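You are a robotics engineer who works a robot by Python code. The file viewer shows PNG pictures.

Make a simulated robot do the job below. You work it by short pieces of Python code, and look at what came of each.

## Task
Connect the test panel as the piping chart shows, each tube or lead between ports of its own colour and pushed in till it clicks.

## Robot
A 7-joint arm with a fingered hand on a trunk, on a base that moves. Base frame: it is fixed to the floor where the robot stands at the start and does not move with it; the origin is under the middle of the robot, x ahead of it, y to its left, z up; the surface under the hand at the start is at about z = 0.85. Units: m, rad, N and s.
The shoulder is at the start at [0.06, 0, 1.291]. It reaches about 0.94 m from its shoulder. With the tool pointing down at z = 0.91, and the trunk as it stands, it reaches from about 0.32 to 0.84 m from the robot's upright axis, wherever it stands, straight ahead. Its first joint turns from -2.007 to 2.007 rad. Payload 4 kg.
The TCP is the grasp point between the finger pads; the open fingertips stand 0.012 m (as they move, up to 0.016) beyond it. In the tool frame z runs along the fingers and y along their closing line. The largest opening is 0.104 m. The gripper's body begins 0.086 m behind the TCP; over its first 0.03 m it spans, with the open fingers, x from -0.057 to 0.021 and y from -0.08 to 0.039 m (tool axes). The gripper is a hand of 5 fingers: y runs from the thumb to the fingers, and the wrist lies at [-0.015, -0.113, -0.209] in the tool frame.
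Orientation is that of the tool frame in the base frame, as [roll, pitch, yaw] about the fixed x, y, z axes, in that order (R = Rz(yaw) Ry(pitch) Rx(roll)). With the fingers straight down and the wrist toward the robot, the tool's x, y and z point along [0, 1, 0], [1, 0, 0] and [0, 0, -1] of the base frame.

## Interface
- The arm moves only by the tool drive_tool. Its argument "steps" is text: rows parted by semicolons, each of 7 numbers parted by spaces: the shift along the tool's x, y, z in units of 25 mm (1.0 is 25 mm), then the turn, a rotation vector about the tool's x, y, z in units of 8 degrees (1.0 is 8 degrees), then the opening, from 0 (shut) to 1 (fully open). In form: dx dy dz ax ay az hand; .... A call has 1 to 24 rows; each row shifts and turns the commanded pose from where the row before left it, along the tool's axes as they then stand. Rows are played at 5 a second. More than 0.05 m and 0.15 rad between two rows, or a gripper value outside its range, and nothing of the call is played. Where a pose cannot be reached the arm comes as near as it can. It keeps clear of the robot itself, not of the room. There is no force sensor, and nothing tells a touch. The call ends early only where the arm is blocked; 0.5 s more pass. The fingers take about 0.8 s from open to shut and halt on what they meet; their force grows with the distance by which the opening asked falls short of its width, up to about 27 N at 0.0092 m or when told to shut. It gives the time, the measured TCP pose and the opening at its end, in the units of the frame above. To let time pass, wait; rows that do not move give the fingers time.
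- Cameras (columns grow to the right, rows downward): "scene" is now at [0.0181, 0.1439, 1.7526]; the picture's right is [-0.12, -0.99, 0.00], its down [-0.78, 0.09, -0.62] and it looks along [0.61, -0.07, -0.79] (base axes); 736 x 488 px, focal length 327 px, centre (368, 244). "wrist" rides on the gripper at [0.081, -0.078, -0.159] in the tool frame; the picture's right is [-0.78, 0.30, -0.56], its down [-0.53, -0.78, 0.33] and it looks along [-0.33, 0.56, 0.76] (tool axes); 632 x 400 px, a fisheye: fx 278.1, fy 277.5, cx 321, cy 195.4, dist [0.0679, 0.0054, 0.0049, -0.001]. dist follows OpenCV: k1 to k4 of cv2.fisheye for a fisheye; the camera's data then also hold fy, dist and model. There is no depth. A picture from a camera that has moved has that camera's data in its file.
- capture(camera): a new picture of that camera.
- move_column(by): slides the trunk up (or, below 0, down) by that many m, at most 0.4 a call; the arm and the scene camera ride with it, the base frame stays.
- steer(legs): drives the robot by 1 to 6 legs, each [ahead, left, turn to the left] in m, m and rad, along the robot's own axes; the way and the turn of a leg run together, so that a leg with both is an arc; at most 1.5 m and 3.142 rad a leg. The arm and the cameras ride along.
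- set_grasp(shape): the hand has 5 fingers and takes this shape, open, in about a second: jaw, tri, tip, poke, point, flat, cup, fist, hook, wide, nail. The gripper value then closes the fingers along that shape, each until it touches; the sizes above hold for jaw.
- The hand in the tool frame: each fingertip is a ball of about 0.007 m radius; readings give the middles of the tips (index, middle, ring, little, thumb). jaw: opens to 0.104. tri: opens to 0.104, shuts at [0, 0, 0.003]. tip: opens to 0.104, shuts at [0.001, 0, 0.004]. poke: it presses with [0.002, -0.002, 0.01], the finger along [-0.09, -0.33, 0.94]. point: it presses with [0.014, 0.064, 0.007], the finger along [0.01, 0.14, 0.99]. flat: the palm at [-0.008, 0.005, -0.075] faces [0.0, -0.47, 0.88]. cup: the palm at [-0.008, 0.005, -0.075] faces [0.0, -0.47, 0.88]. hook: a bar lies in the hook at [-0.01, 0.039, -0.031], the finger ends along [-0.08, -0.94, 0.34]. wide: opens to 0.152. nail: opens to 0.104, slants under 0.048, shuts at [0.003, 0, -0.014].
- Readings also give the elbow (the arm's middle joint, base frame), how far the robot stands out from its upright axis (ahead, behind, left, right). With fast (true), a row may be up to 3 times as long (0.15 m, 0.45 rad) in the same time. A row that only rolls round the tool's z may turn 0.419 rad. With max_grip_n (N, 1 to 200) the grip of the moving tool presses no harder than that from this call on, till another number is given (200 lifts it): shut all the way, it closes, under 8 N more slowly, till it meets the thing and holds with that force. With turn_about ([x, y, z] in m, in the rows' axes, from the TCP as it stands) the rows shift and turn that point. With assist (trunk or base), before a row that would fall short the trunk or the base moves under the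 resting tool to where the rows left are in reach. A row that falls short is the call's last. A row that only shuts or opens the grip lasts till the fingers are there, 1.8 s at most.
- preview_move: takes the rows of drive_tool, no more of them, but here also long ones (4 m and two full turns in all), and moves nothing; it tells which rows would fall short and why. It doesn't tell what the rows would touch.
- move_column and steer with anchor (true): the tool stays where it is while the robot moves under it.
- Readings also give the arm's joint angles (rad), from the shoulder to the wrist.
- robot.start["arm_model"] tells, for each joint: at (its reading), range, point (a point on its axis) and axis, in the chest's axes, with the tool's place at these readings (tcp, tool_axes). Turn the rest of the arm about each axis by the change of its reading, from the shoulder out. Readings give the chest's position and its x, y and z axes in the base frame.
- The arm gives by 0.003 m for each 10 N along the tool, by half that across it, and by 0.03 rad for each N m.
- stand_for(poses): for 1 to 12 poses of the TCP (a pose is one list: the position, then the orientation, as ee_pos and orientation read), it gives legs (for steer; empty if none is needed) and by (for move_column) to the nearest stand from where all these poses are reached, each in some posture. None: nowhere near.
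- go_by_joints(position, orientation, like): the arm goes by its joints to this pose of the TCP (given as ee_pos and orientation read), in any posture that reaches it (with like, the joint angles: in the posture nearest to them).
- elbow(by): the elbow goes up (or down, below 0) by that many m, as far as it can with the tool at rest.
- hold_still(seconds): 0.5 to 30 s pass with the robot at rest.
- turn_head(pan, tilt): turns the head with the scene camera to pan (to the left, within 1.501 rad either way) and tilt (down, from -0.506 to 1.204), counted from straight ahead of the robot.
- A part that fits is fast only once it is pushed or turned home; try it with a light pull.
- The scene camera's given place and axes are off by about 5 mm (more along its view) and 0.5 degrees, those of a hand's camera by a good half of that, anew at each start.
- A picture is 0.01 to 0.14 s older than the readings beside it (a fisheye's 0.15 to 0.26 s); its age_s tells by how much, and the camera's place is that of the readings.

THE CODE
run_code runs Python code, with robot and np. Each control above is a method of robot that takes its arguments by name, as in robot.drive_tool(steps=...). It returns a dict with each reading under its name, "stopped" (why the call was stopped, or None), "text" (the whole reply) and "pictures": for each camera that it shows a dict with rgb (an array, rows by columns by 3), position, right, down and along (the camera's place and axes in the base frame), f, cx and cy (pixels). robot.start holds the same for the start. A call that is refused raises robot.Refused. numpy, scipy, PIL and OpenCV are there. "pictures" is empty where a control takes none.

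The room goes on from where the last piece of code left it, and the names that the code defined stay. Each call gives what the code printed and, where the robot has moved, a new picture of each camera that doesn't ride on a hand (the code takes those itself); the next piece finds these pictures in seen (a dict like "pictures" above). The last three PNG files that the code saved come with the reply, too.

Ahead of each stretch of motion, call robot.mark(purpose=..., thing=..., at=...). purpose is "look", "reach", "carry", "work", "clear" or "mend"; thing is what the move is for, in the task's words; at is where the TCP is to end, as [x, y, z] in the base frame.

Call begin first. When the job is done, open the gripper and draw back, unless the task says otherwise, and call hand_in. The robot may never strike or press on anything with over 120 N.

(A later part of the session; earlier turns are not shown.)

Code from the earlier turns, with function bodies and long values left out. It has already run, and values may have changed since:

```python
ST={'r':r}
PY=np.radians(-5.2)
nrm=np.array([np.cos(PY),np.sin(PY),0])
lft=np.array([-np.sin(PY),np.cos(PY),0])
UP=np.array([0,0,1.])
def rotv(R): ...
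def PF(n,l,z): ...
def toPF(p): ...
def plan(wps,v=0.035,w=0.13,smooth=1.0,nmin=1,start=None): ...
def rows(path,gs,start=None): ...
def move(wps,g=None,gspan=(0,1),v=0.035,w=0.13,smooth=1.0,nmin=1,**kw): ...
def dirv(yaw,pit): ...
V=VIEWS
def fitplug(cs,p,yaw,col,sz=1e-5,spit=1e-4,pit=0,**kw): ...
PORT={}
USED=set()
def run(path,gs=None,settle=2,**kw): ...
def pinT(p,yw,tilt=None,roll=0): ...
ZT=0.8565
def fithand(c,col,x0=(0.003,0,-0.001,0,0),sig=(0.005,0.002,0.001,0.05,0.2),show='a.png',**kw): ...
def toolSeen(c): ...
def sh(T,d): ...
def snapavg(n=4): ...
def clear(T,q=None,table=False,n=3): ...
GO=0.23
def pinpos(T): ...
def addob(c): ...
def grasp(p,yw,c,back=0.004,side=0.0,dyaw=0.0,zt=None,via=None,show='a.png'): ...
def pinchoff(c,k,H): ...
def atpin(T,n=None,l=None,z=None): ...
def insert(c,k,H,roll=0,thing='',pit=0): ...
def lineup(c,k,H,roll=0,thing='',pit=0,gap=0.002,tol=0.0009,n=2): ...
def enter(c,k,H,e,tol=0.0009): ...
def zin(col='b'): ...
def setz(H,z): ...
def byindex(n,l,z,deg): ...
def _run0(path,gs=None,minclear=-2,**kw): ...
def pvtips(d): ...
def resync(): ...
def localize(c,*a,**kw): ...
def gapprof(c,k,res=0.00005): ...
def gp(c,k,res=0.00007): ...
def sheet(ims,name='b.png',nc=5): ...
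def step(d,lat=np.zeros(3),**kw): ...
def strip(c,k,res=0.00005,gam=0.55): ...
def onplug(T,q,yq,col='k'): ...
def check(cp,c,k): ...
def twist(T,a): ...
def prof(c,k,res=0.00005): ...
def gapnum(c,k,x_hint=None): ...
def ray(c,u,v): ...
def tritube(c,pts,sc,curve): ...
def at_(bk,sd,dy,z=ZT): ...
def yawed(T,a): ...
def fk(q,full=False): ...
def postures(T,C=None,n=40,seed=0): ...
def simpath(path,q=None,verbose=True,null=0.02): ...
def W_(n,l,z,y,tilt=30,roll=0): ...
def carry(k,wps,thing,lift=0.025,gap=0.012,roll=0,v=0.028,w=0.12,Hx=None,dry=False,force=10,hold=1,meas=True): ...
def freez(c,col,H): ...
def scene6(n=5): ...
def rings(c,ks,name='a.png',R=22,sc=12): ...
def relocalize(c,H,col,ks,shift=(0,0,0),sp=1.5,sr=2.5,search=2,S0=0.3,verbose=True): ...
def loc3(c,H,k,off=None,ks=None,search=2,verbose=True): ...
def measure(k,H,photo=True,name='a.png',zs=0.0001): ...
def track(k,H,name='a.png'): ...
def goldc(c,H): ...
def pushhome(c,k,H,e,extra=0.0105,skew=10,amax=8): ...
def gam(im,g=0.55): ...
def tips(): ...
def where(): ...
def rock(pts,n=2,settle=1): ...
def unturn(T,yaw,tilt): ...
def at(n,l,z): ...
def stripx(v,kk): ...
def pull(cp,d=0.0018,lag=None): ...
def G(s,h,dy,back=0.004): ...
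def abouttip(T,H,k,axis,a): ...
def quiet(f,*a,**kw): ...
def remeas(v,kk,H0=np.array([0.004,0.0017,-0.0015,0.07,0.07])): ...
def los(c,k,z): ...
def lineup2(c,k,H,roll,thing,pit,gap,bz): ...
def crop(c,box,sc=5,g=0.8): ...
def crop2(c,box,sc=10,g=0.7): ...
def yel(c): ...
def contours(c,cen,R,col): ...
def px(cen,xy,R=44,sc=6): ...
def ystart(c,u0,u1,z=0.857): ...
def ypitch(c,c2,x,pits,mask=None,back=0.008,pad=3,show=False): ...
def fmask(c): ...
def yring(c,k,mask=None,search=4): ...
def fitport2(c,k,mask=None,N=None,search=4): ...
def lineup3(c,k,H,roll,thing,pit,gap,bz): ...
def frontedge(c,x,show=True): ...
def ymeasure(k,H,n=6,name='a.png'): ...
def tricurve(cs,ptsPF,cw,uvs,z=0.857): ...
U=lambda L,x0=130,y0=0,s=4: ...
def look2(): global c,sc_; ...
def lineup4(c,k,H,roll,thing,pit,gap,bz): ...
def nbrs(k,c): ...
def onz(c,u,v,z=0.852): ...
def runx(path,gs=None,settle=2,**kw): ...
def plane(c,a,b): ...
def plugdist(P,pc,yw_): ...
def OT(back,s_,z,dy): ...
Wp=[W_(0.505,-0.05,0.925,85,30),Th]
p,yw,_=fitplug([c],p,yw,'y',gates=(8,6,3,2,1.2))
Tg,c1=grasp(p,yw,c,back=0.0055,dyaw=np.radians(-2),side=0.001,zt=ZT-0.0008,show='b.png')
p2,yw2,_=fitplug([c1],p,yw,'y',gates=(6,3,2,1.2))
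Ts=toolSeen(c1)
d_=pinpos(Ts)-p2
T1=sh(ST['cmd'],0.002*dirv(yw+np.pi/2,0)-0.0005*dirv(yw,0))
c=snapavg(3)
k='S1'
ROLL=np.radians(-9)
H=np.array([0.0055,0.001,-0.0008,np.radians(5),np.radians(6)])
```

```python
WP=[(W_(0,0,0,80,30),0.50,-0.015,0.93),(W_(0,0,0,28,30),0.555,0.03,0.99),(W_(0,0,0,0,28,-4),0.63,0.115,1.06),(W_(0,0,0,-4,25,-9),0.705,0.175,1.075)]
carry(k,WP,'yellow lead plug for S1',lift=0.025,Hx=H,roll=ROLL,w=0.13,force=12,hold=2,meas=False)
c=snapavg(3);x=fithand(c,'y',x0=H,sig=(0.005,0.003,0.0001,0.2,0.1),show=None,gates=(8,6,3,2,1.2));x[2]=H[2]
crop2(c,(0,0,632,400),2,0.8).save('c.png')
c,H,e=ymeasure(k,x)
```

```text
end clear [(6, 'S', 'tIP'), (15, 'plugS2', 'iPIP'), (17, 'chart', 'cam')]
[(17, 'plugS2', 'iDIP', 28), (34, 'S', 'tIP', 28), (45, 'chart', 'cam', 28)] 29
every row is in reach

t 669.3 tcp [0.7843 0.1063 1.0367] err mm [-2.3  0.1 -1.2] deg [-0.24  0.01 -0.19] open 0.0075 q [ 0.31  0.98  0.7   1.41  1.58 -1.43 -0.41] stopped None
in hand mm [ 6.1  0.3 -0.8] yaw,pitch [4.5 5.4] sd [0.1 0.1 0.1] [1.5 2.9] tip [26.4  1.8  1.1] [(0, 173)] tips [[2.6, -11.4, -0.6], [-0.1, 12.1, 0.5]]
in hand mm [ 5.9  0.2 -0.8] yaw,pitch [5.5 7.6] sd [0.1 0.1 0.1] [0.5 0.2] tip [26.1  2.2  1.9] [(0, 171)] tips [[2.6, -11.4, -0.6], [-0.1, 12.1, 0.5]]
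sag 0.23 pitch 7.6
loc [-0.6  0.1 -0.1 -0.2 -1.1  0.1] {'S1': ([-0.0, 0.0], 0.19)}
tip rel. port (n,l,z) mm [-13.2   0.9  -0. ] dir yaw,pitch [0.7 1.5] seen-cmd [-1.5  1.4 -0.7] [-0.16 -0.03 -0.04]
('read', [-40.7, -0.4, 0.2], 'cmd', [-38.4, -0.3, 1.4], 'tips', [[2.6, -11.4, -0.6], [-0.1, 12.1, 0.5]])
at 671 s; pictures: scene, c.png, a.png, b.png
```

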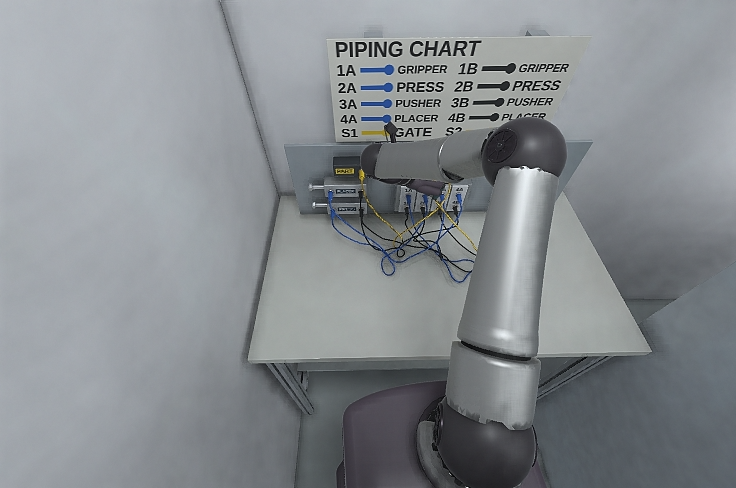

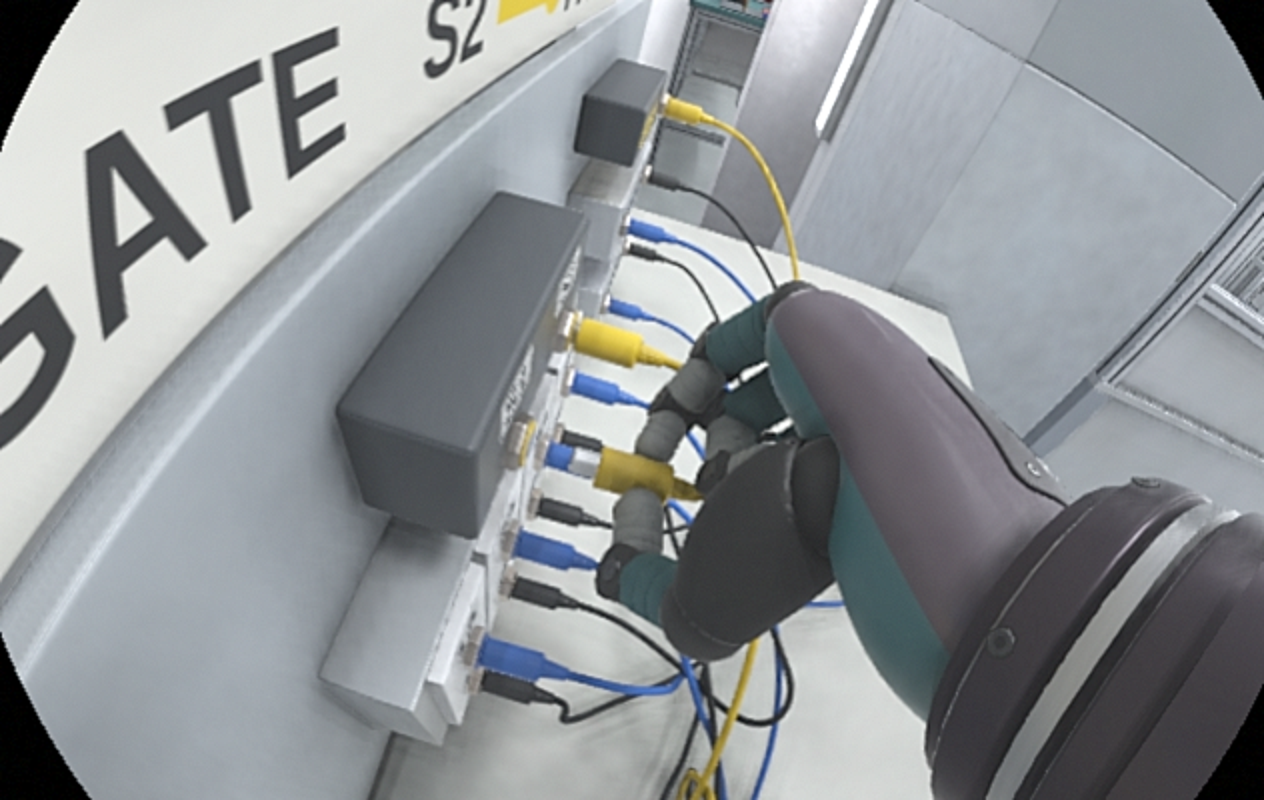

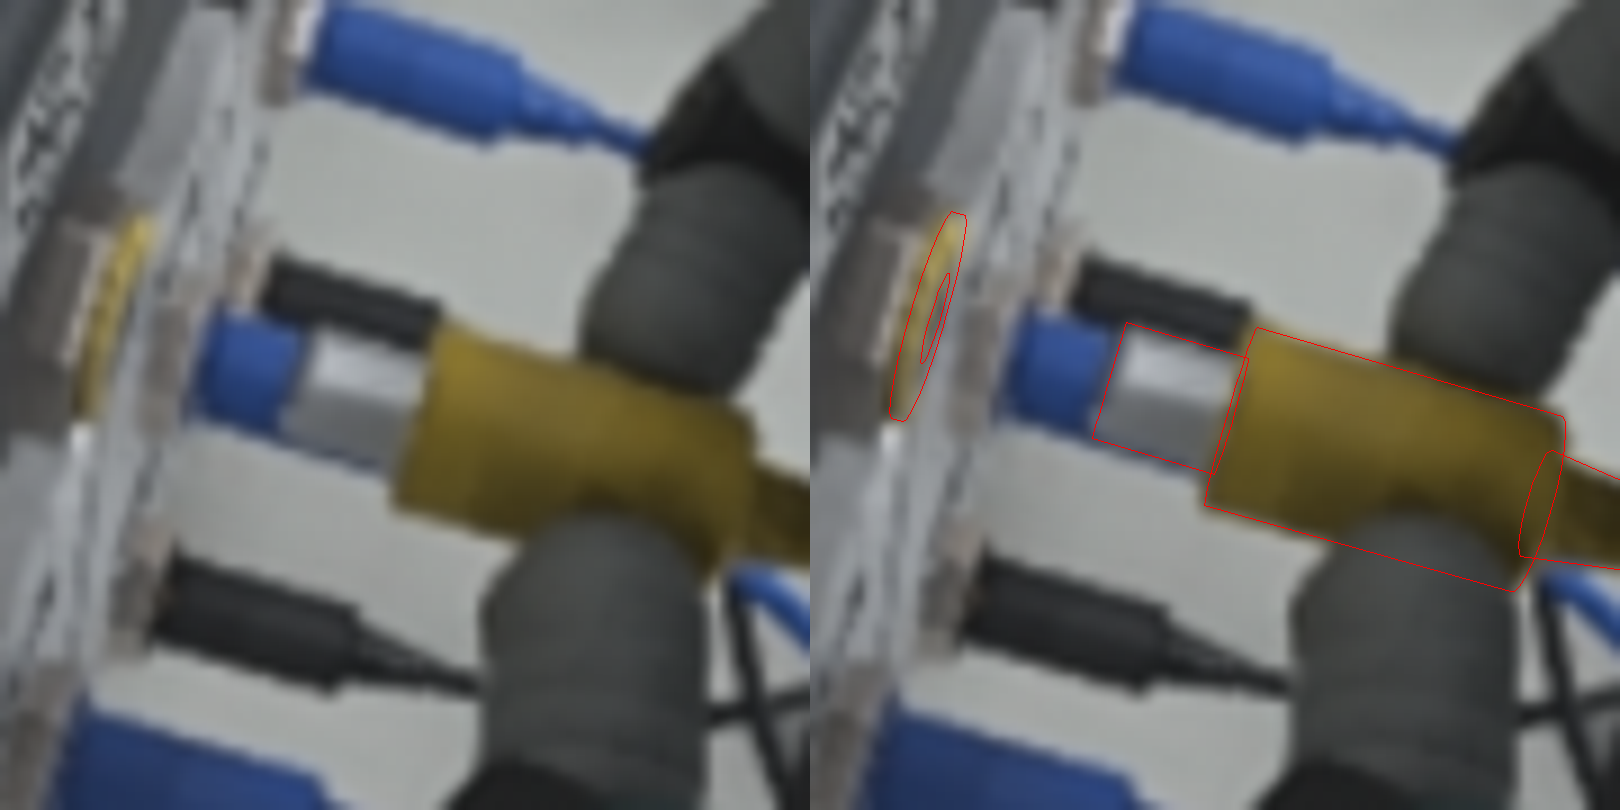

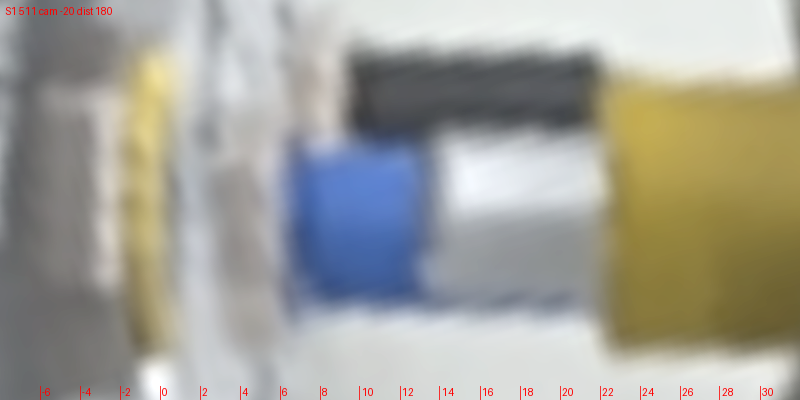

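```python
c,H,e,b=lineup4(c,k,H,ROLL,'yellow lead plug for S1',np.radians(1.5),0.0008,0.0008)
```

```text
bias [0.  0.6 0.8] clear [(10, 'S', 'tIP'), (15, 'plugS2', 'iPIP'), (20, 'chart', 'cam')]
t 672.2 tcp [0.7976 0.1047 1.0374] err mm [-0.1 -0.5 -1.3] deg [-0.29  0.02  0.26] open 0.0075 q [ 0.3   1.    0.7   1.35  1.58 -1.44 -0.44] stopped None
in hand mm [ 5.8  0.2 -0.8] yaw,pitch [5.  8.2] sd [0.1 0.1 0.1] [0.4 0.2] tip [25.9  2.   2.1] [(0, 171)] tips [[2.6, -11.4, -0.6], [-0.1, 12.1, 0.5]]
sag 0.28 pitch 8.2
loc [ 0.3 -0.1  0.1  0.2  0.6 -0. ] {'S1': ([0.0, -0.0], 0.14)}
tip rel. port (n,l,z) mm [-2.  -0.5  0.7] dir yaw,pitch [-0.3  2.2] seen-cmd [-1.4  0.5 -0.9] [-0.18  0.02  0.15]
('read', [-27.2, -0.8, 0.9], 'cmd', [-27.2, -0.3, 2.3], 'tips', [[2.6, -11.4, -0.6], [-0.1, 12.1, 0.5]])
less bias [-2.  -1.  -0.1]
at 672 s; pictures: scene, a.png, b.png
```

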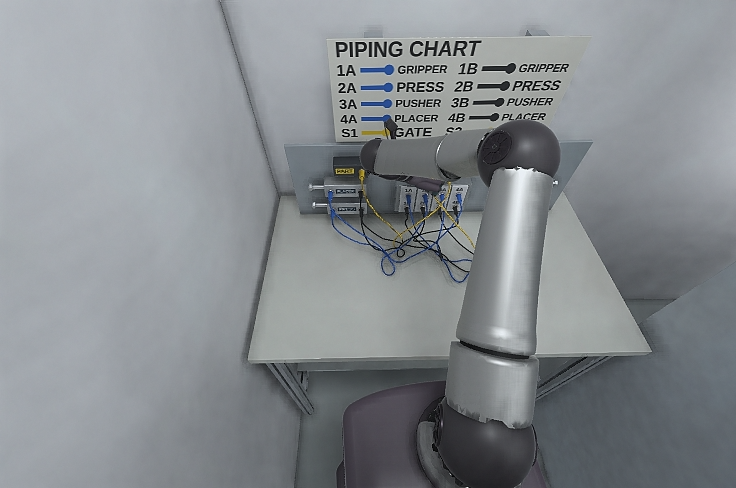

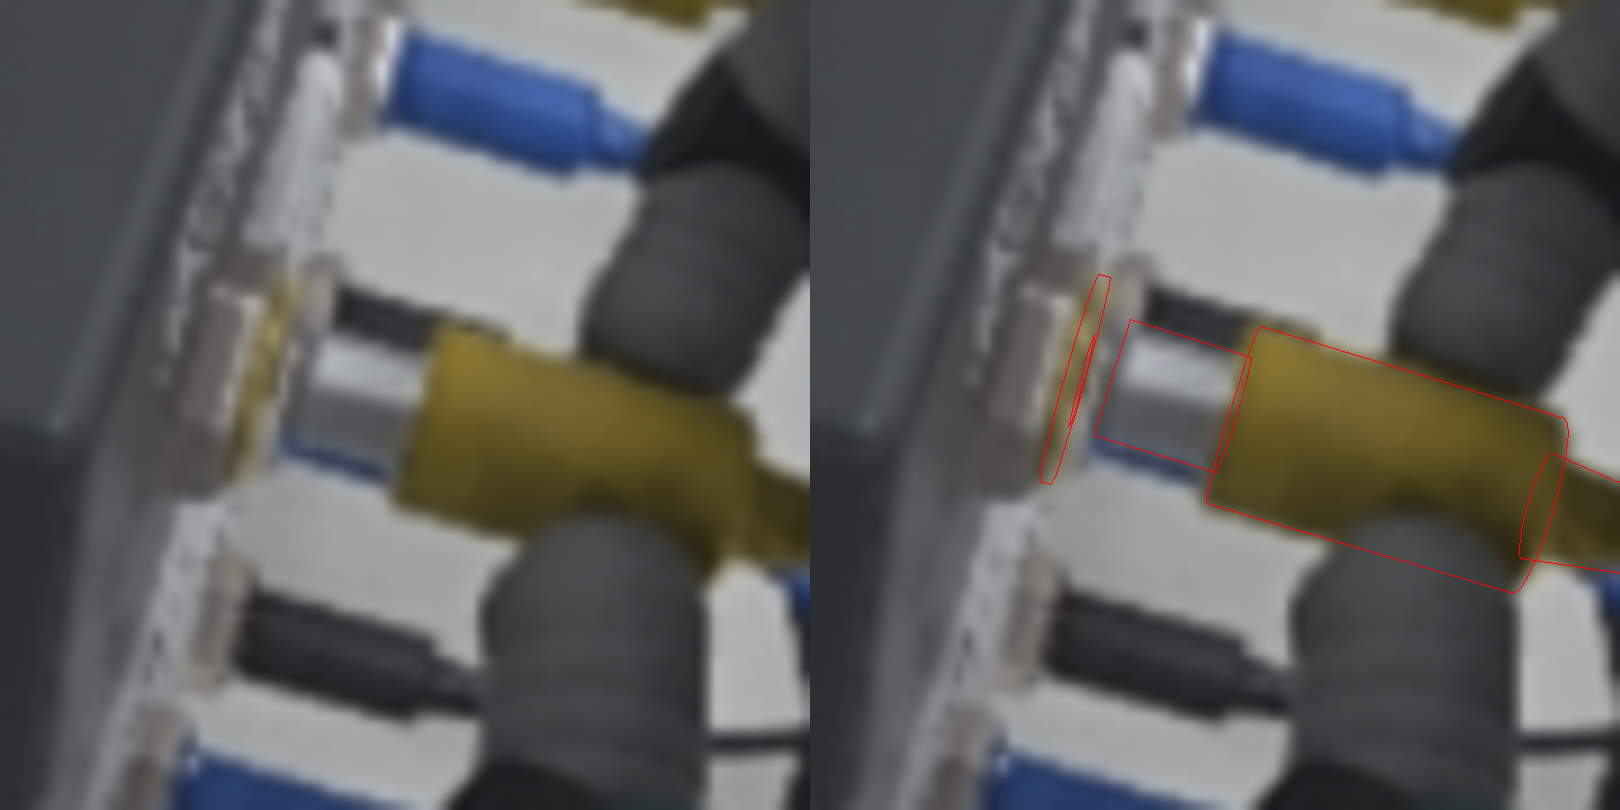

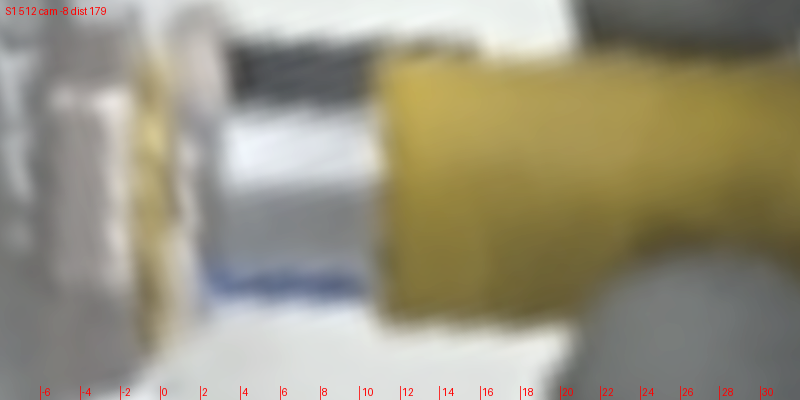

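```python
corr=0.0009*lft-0.0003*UP
Ta=sh(ST['cmd'],corr);run([Ta]+plan([sh(Ta,0.005*nrm)],v=0.002,start=Ta),minclear=-9);c,H2,e=ymeasure(k,H)
```

```text
t 673.8 tcp [0.801  0.1079 1.0365] err mm [-1.8  2.2 -1.9] deg [-0.29  0.02  0.26] open 0.0077 q [ 0.29  1.01  0.7   1.33  1.58 -1.44 -0.44] stopped None
in hand mm [ 5.2 -0.4 -0.8] yaw,pitch [3.  8.1] sd [0.1 0.1 0.1] [0.5 0.2] tip [25.3  0.7  2.1] [(0, 166)] tips [[0.4, -10.5, 1.1], [-0.9, 12.0, 1.7]]
sag 0.17 pitch 8.1
loc [ 0.1  0.9 -0.1 -1.6  0.2 -0.2] {'S1': ([0.0, 0.1], 0.09)}
tip rel. port (n,l,z) mm [ 1.5  0.7 -0.5] dir yaw,pitch [-2.3  2.4] seen-cmd [-2.1  2.  -2.1] [-0.09  0.02  0.11]
('read', [-24.1, 2.7, 0.0], 'cmd', [-22.2, 0.6, 2.0], 'tips', [[0.4, -10.5, 1.1], [-0.9, 12.0, 1.7]])
at 674 s; pictures: scene, a.png, b.png
```

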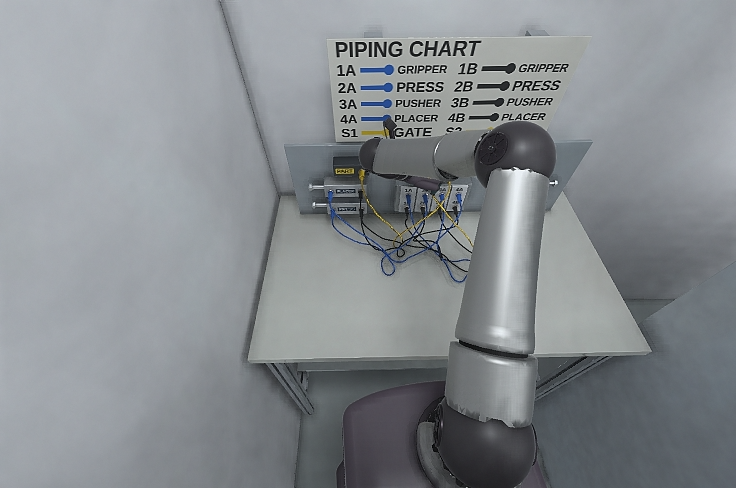

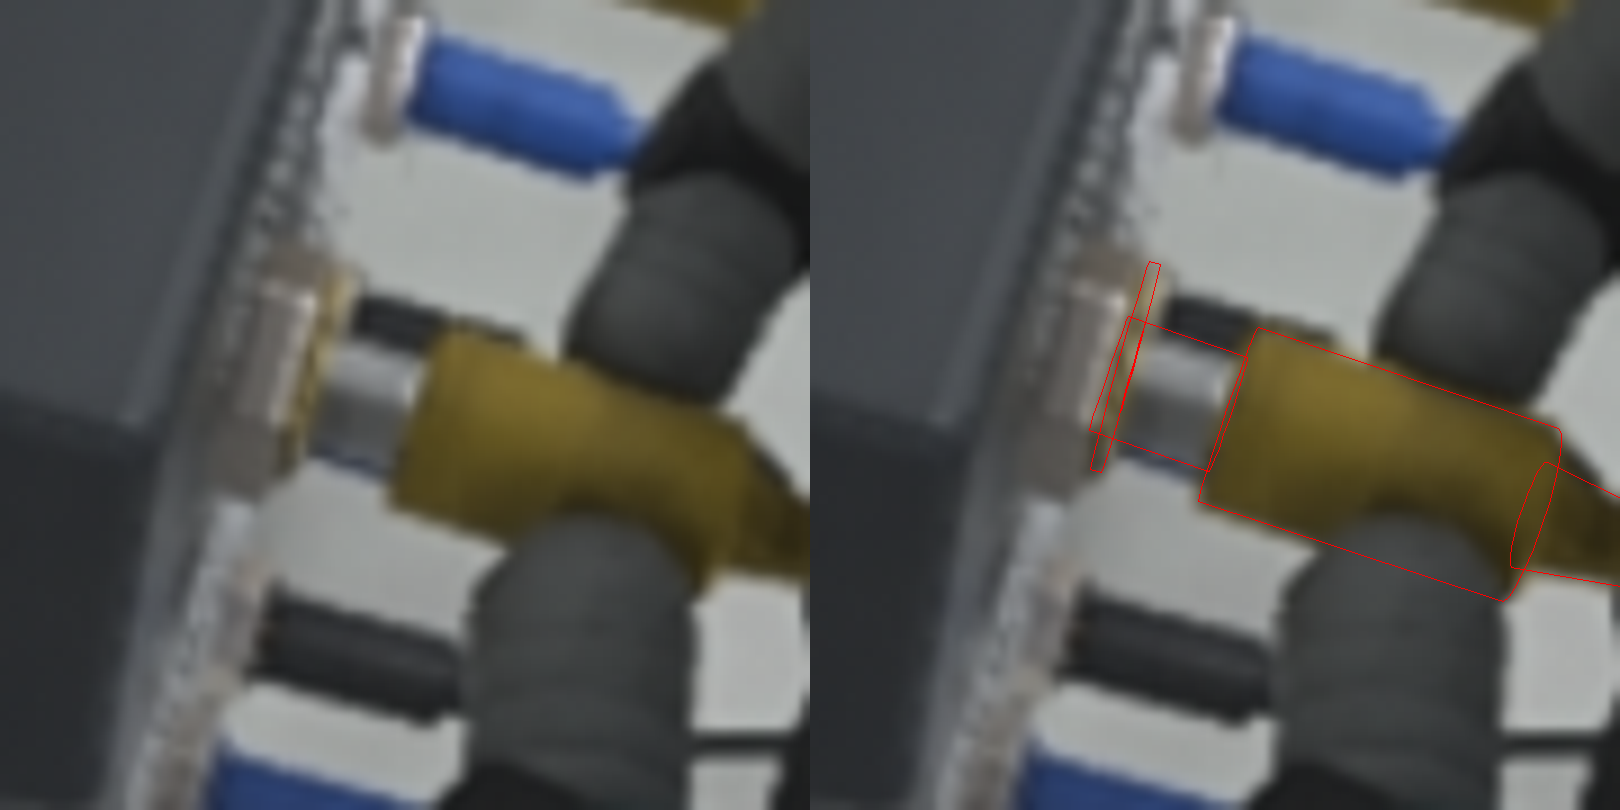

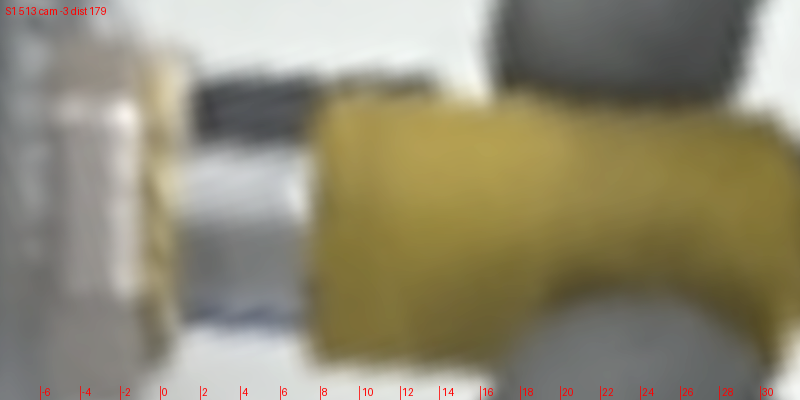

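```python
o=pinchoff(c,k,H2);print(np.round(o*1e3,1))
want=np.array([0.0016,-0.0004]) # pinch offset to take out (l,z)
e2=e.copy();e2[1:]=(o[1:]-want)*2
robot.mark(purpose='work',thing='yellow lead plug for S1',at=sh(ST['cmd'],0.008*nrm)[:3,3].tolist())
cp=pushhome(c,k,H2,e2,extra=0.009,skew=10,amax=4);print(where())
byid={v['id']:v for v in V if 'id' in v}
sheet([strip(byid[491],'GATE',gam=0.8),strip(cp,k,gam=0.8)],'a.png',2)
crop2(cp,(230,130,390,300),6,0.7).save('b.png')
```

```text
[-24.5   1.7  -1.5]
pinch off [-2.   1.6 -0.4] push 0.01646478891725171 turn -4.0 off -0.0011139707185065992
real clear [(8, 'S', 'tIP'), (12, 'chart', 'cam'), (16, 'plugS2', 'iDIP')]
t 676.5 tcp [0.812  0.1058 1.0372] err mm [-6.8  2.6 -1.6] deg [-0.39  0.05  0.26] open 0.0067 q [ 0.25  1.06  0.68  1.22  1.61 -1.49 -0.46] stopped None
push lag 7.0
('read', [-12.8, 1.8, 0.7], 'cmd', [-5.7, -0.3, 2.3], 'tips', [[0.4, -10.5, 1.1], [-3.8, 10.8, 0.4]])
at 677 s; pictures: scene, a.png, b.png
```

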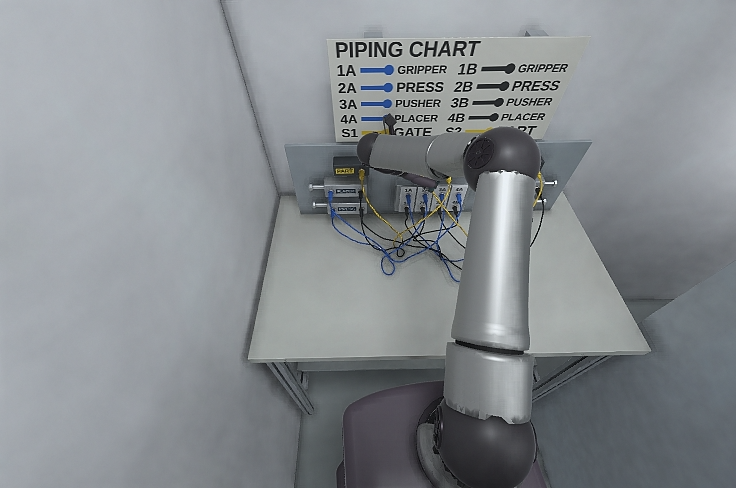

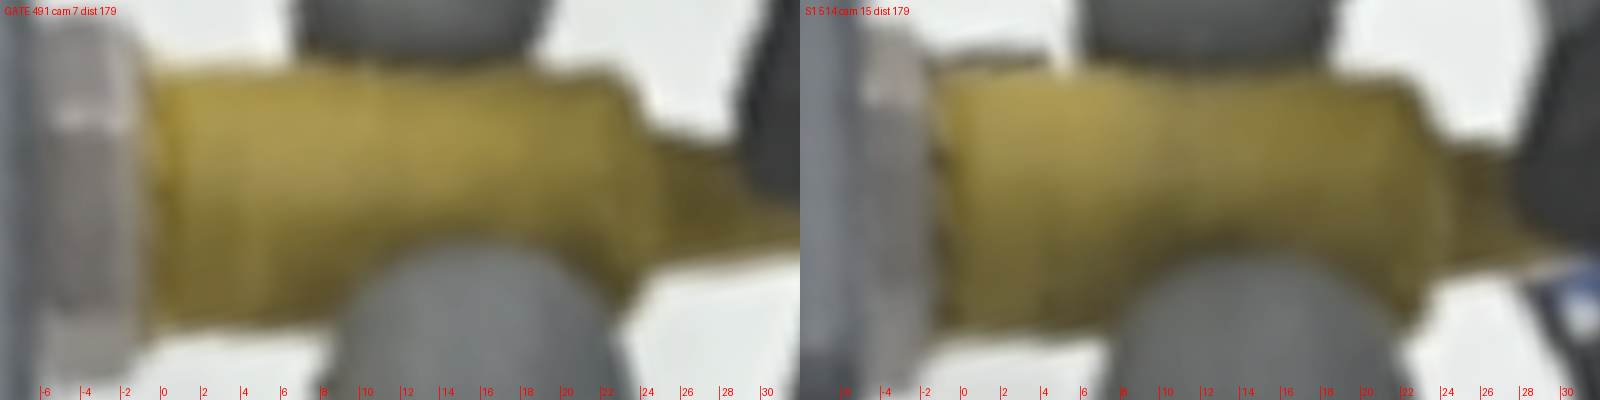

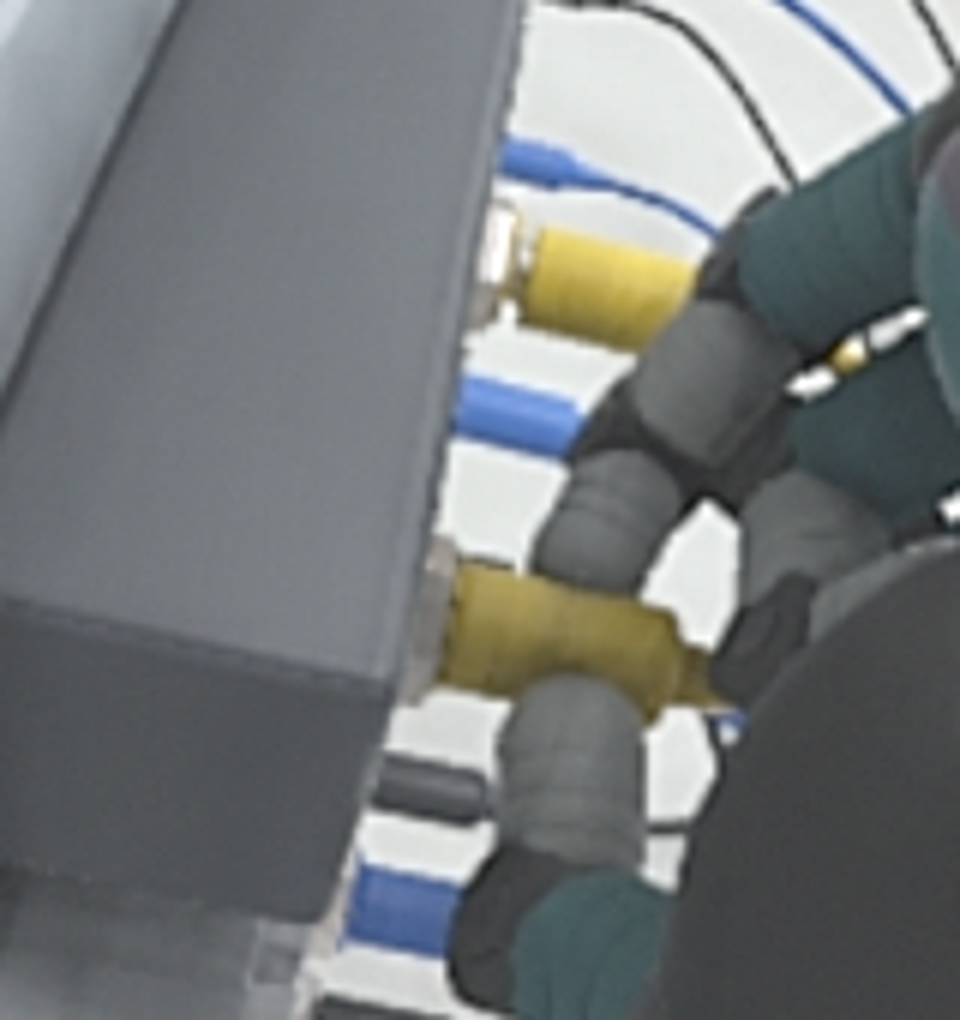

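```python
c=pull(cp,d=0.002,lag=0.007);print(where())
byid={v['id']:v for v in V if 'id' in v}
sheet([strip(byid[511],'S2',gam=0.8),strip(byid[513],'S2',gam=0.8),strip(cp,'S2',gam=0.8),strip(c,'S2',gam=0.8),strip(byid[328],'S2',gam=0.8),strip(c,'S1',gam=0.8)],'a.png',2)
```

```text
t 677.9 tcp [0.8091 0.1049 1.0368] err mm [ 0.7  1.3 -2. ] deg [-0.43  0.12 -0.11] open 0.0063 q [ 0.26  1.05  0.68  1.24  1.61 -1.5  -0.45] stopped None
pull lag 1.7
('read', [-15.5, 0.7, 0.3], 'cmd', [-16.1, -0.8, 2.3], 'tips', [[1.9, -10.7, 0.9], [-2.1, 10.2, 1.7]])
at 678 s; pictures: scene, b.png, a.png
```

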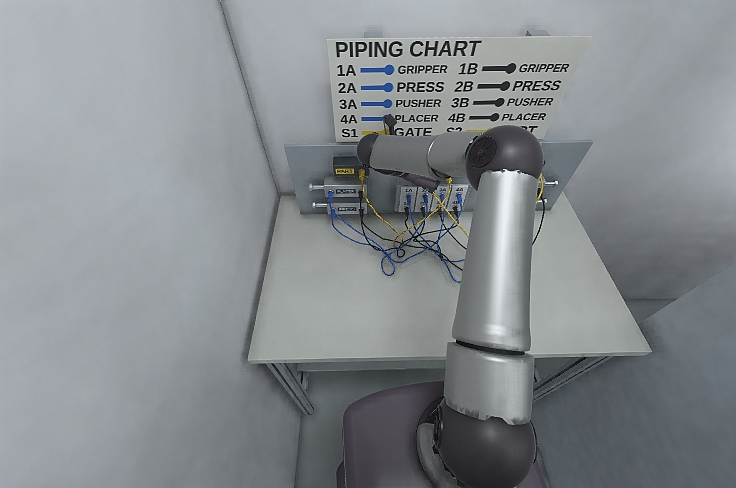

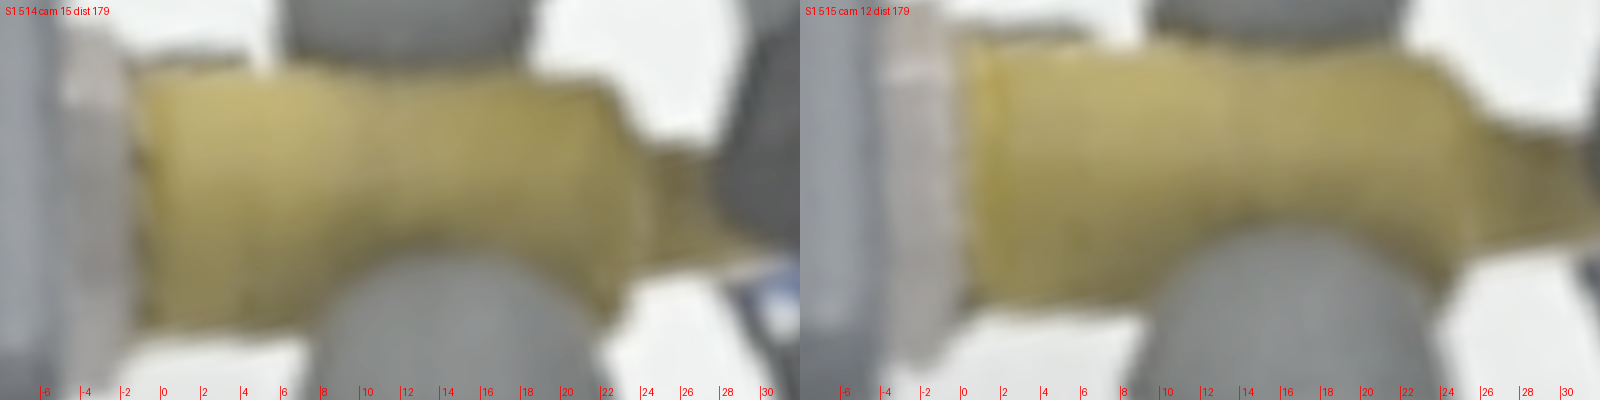

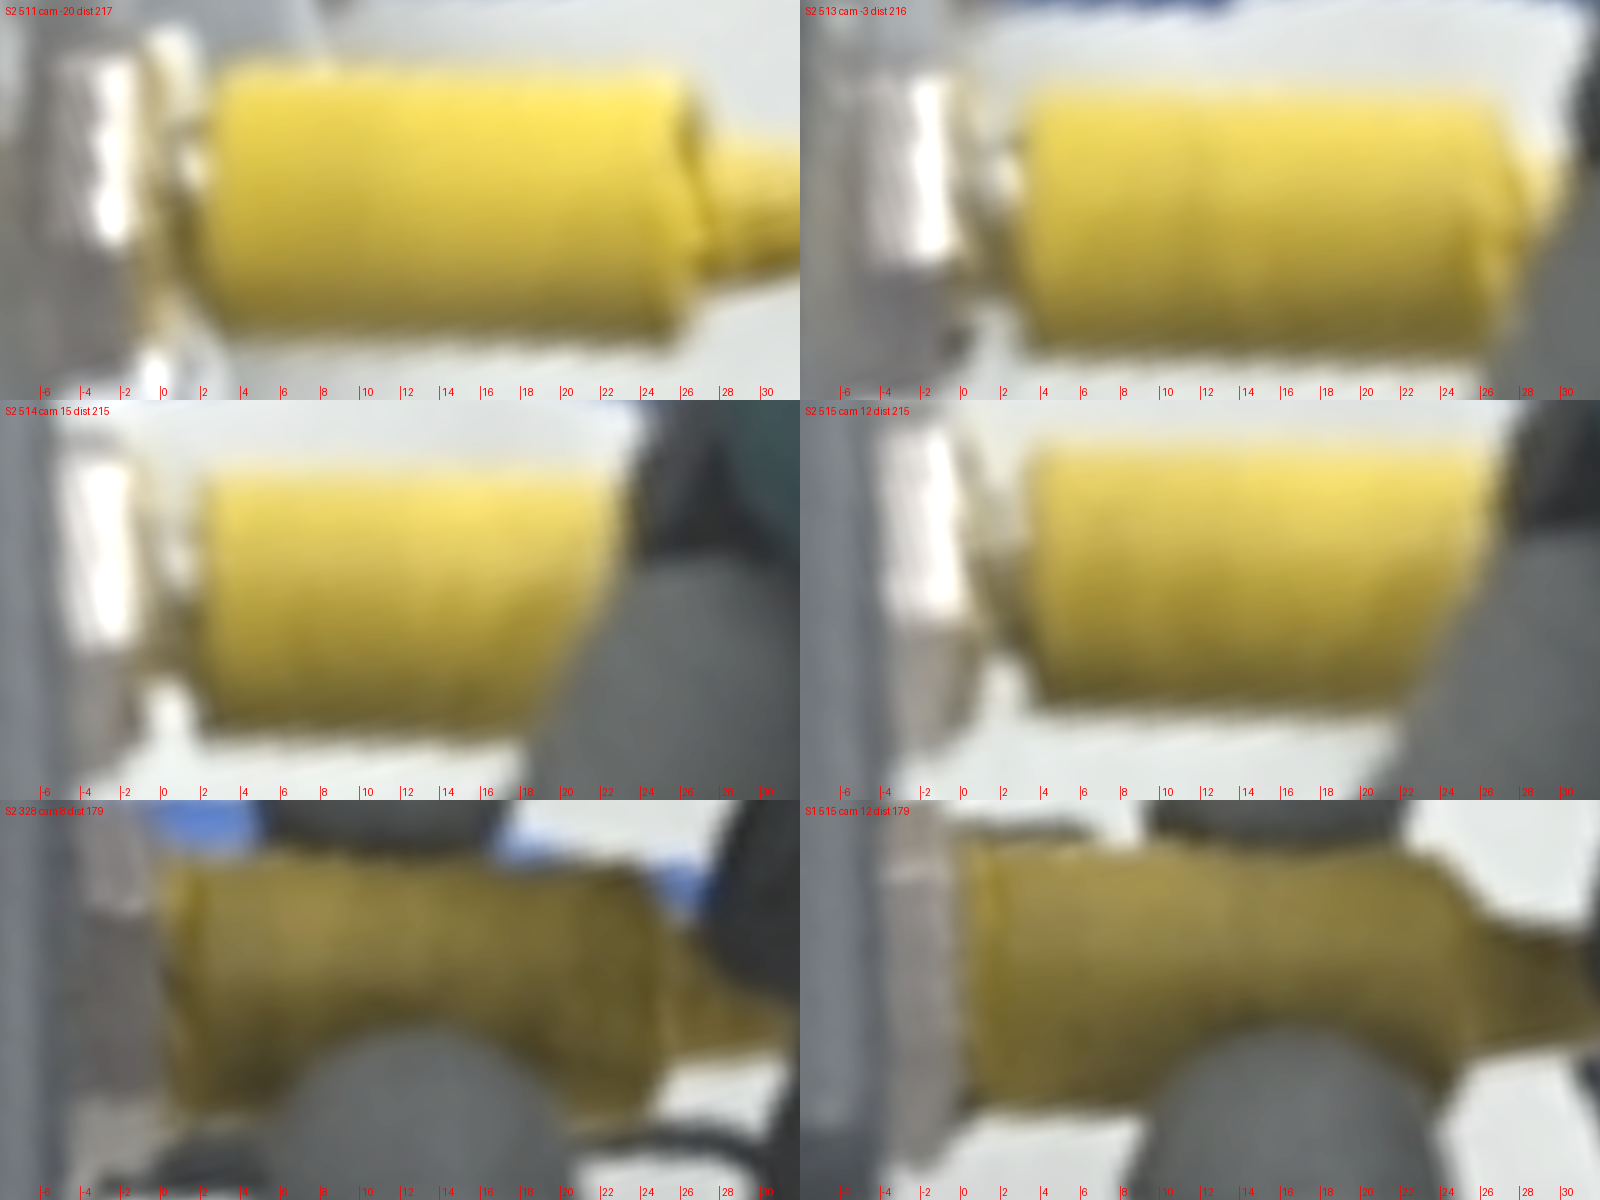

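```python
USED.add('S1')
v=byid[511]
sheet([strip(v,kk,res=0.00008,gam=0.6) for kk in ('1A','2A','3A','4A','1B','2B','3B','4B','GATE','PUSHa','PUSHb','GRIPa')],'a.png',3)
v=byid[512]
sheet([strip(v,kk,res=0.00008,gam=0.6) for kk in ('1A','2A','3A','4A','1B','2B','3B','4B','GATE','PUSHa','PUSHb','GRIPb')],'b.png',3)
```

```text
at 678 s; pictures: a.png, b.png
```

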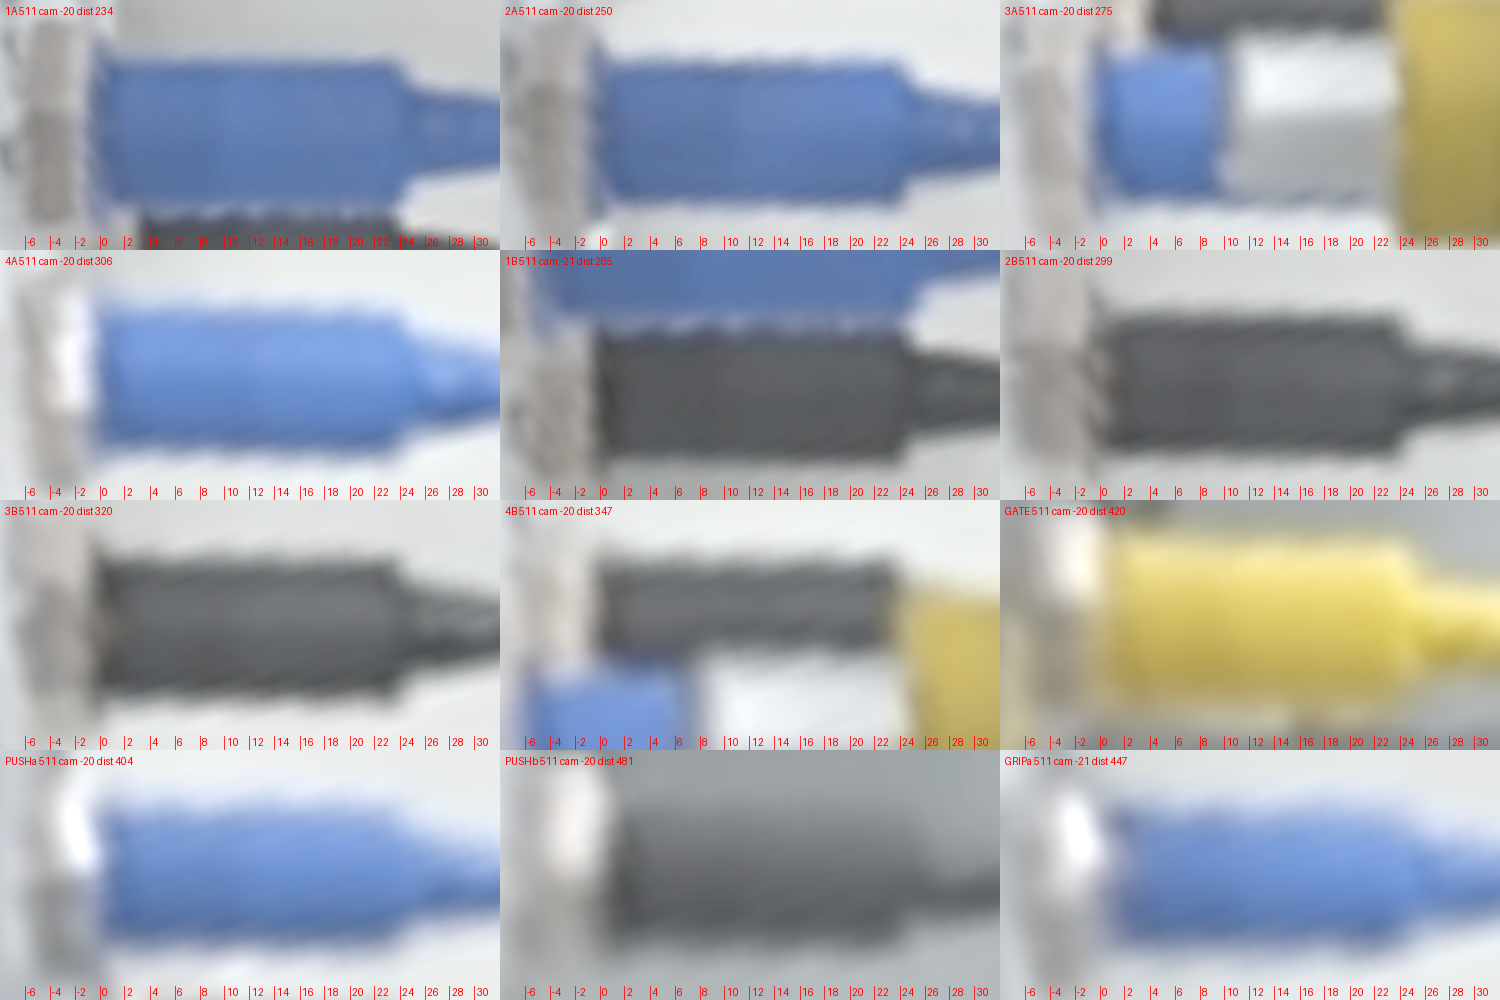

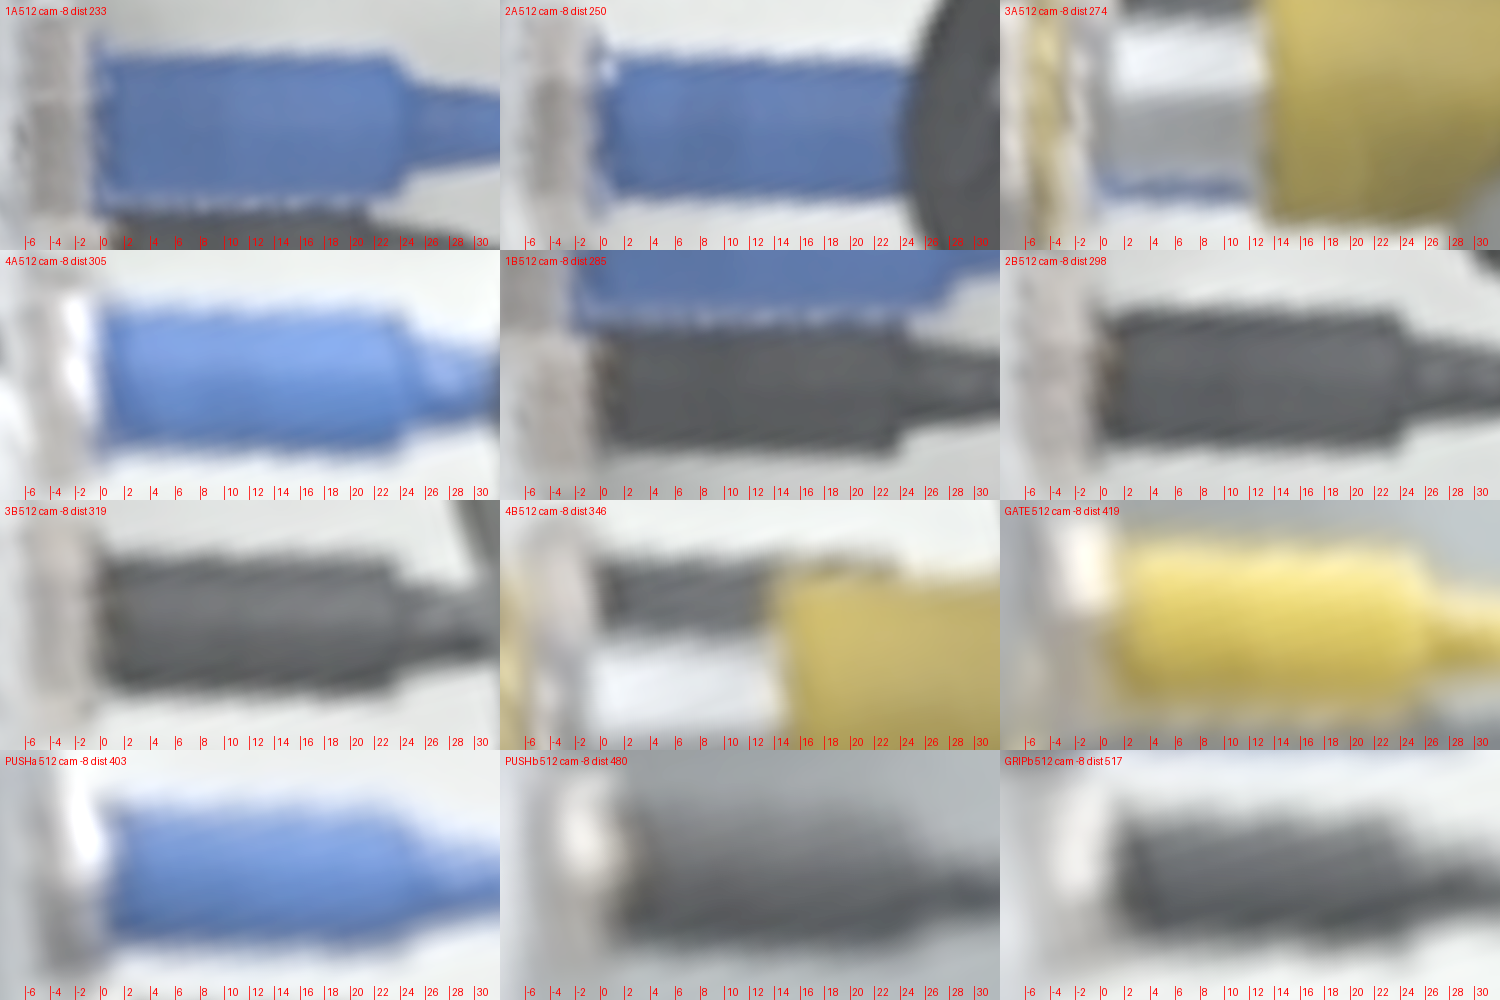

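```python
def atport(kk,n,l,z,yaw,tilt,roll): return pinT(PORT[kk]+PF(n,l,z),PY+np.radians(yaw),np.radians(tilt),np.radians(roll))
T0=ST['cmd'];print(np.round(np.degrees(rotv(atport('S1',0,0,0,-9,24,-9)[:3,:3].T@T0[:3,:3])),1))
G2=atport('S2',-0.019,-0.0015,0.002,-3,25,5)
Wp=[sh(T0,-0.008*nrm+0.012*UP),atport('S1',-0.032,-0.008,0.029,-7,24,-6),atport('S2',-0.032,0.008,0.029,-4,25,3),sh(G2,0.014*UP-0.004*nrm),G2]
pth=plan(Wp,v=0.016,w=0.1,smooth=0.7,start=sh(T0,0.002*nrm))
for T in pth:print(np.round((toPF(pinpos(T))-toPF(PORT['S2']))*1e3,1),clear(T))
print(clear(yawed(sh(G2,0.004*nrm),np.radians(-6))))
print(robot.preview_move(steps='; '.join(rows(pth,[GO]*len(pth))))['text'])
```

```text
[-0.8  0.7  0.5]
[-18.7  55.1   7.7] [(12, 'S', 'tIP'), (16, 'chart', 'cam'), (17, 'plugS2', 'iDIP')]
[-26.5  52.5  18.9] [(20, 'S', 'tIP'), (22, 'plugS1', 'tIP'), (22, 'plugS2', 'iDIP')]
[-31.3  43.4  27.6] [(23, 'plugS1', 'tIP'), (23, 'plugS2', 'iDIP'), (26, 'S', 'tIP')]
[-32.1  28.2  29. ] [(22, 'plugS1', 'tIP'), (22, 'plugS2', 'iDIP'), (28, 'S', 'tIP')]
[-31.2  12.7  27.9] [(21, 'plugS2', 'iDIP'), (23, 'plugS1', 'tIP'), (28, 'S', 'tIP')]
[-26.3   2.3  20.4] [(20, 'plugS1', 'tIP'), (20, 'plugS2', 'iDIP'), (23, 'S', 'tIP')]
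[-20.9  -1.5   8.7] [(14, 'plugS1', 'tIP'), (18, 'S', 'tIP'), (19, 'plugS2', 'iDIP')]
[-19.   -1.5   2. ] [(11, 'plugS1', 'tIP'), (16, 'S', 'tIP'), (18, 'plugS2', 'iDIP')]
[(9, 'S', 'tIP'), (11, 'plugS1', 'tIP'), (17, 'plugS2', 'mPIP')]
every row is in reach
fingertips at the last pose, as now bent (base frame): [[0.797, 0.041, 1.051], [0.768, 0.054, 1.087], [0.751, 0.06, 1.086], [0.738, 0.062, 1.086], [0.796, 0.062, 1.053]]
at 678 s; pictures: scene
```

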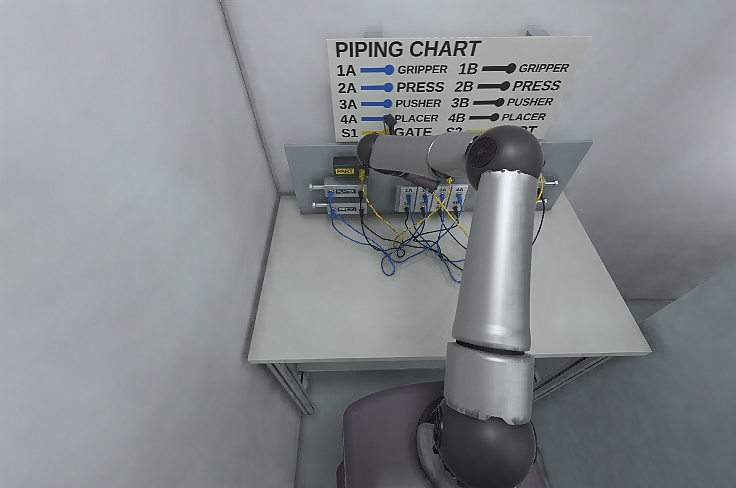

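```python
T0_=sh(T0,0.002*nrm)
robot.mark(purpose='clear',thing='yellow lead plug in S1',at=Wp[1][:3,3].tolist())
_run0([T0_,T0_],[0.1,0.2])
robot.mark(purpose='mend',thing='yellow lead plug in S2',at=G2[:3,3].tolist())
run(pth,[GO]*len(pth))
k='S2';c=snapavg(4);print(where())
crop2(c,(0,0,632,400),2,0.8).save('a.png');crop2(c,(230,170,390,330),6,0.7).save('b.png')
x=fithand(c,'y',x0=np.array([0.005,0.0,-0.002,np.radians(3),np.radians(5)]),sig=(0.005,0.003,0.0001,0.05,0.003),show='c.png',gates=(8,6,3,2,1.2))
```

```text
t 679.3 tcp [0.8094 0.1034 1.0376] err mm [-1.  -0.  -1.2] deg [-0.39  0.06 -0.25] open 0.0226 q [ 0.26  1.05  0.68  1.23  1.61 -1.5  -0.45] stopped None
t 681.4 tcp [0.8003 0.0513 1.039 ] err mm [-1.5  0.1  0.8] deg [-0.12  0.11  0.14] open 0.0245 q [ 0.56  0.96  0.81  1.4   1.66 -1.18 -0.56] stopped None
('read', [-20.4, -1.5, 2.8], 'cmd', [-19.0, -1.5, 2.0], 'tips', [[0.1, -19.5, 0.6], [-0.4, 19.7, -0.0]])
in hand mm [ 7.8  2.1 -2. ] yaw,pitch [-0.6  5. ] sd [0.1 0.1 0.1] [0.5 0.2] tip [28.1  1.9 -0.2] [(0, 179)] tips [[0.1, -19.5, 0.6], [-0.4, 19.7, -0.0]]
at 681 s; pictures: scene, a.png, b.png, c.png
```

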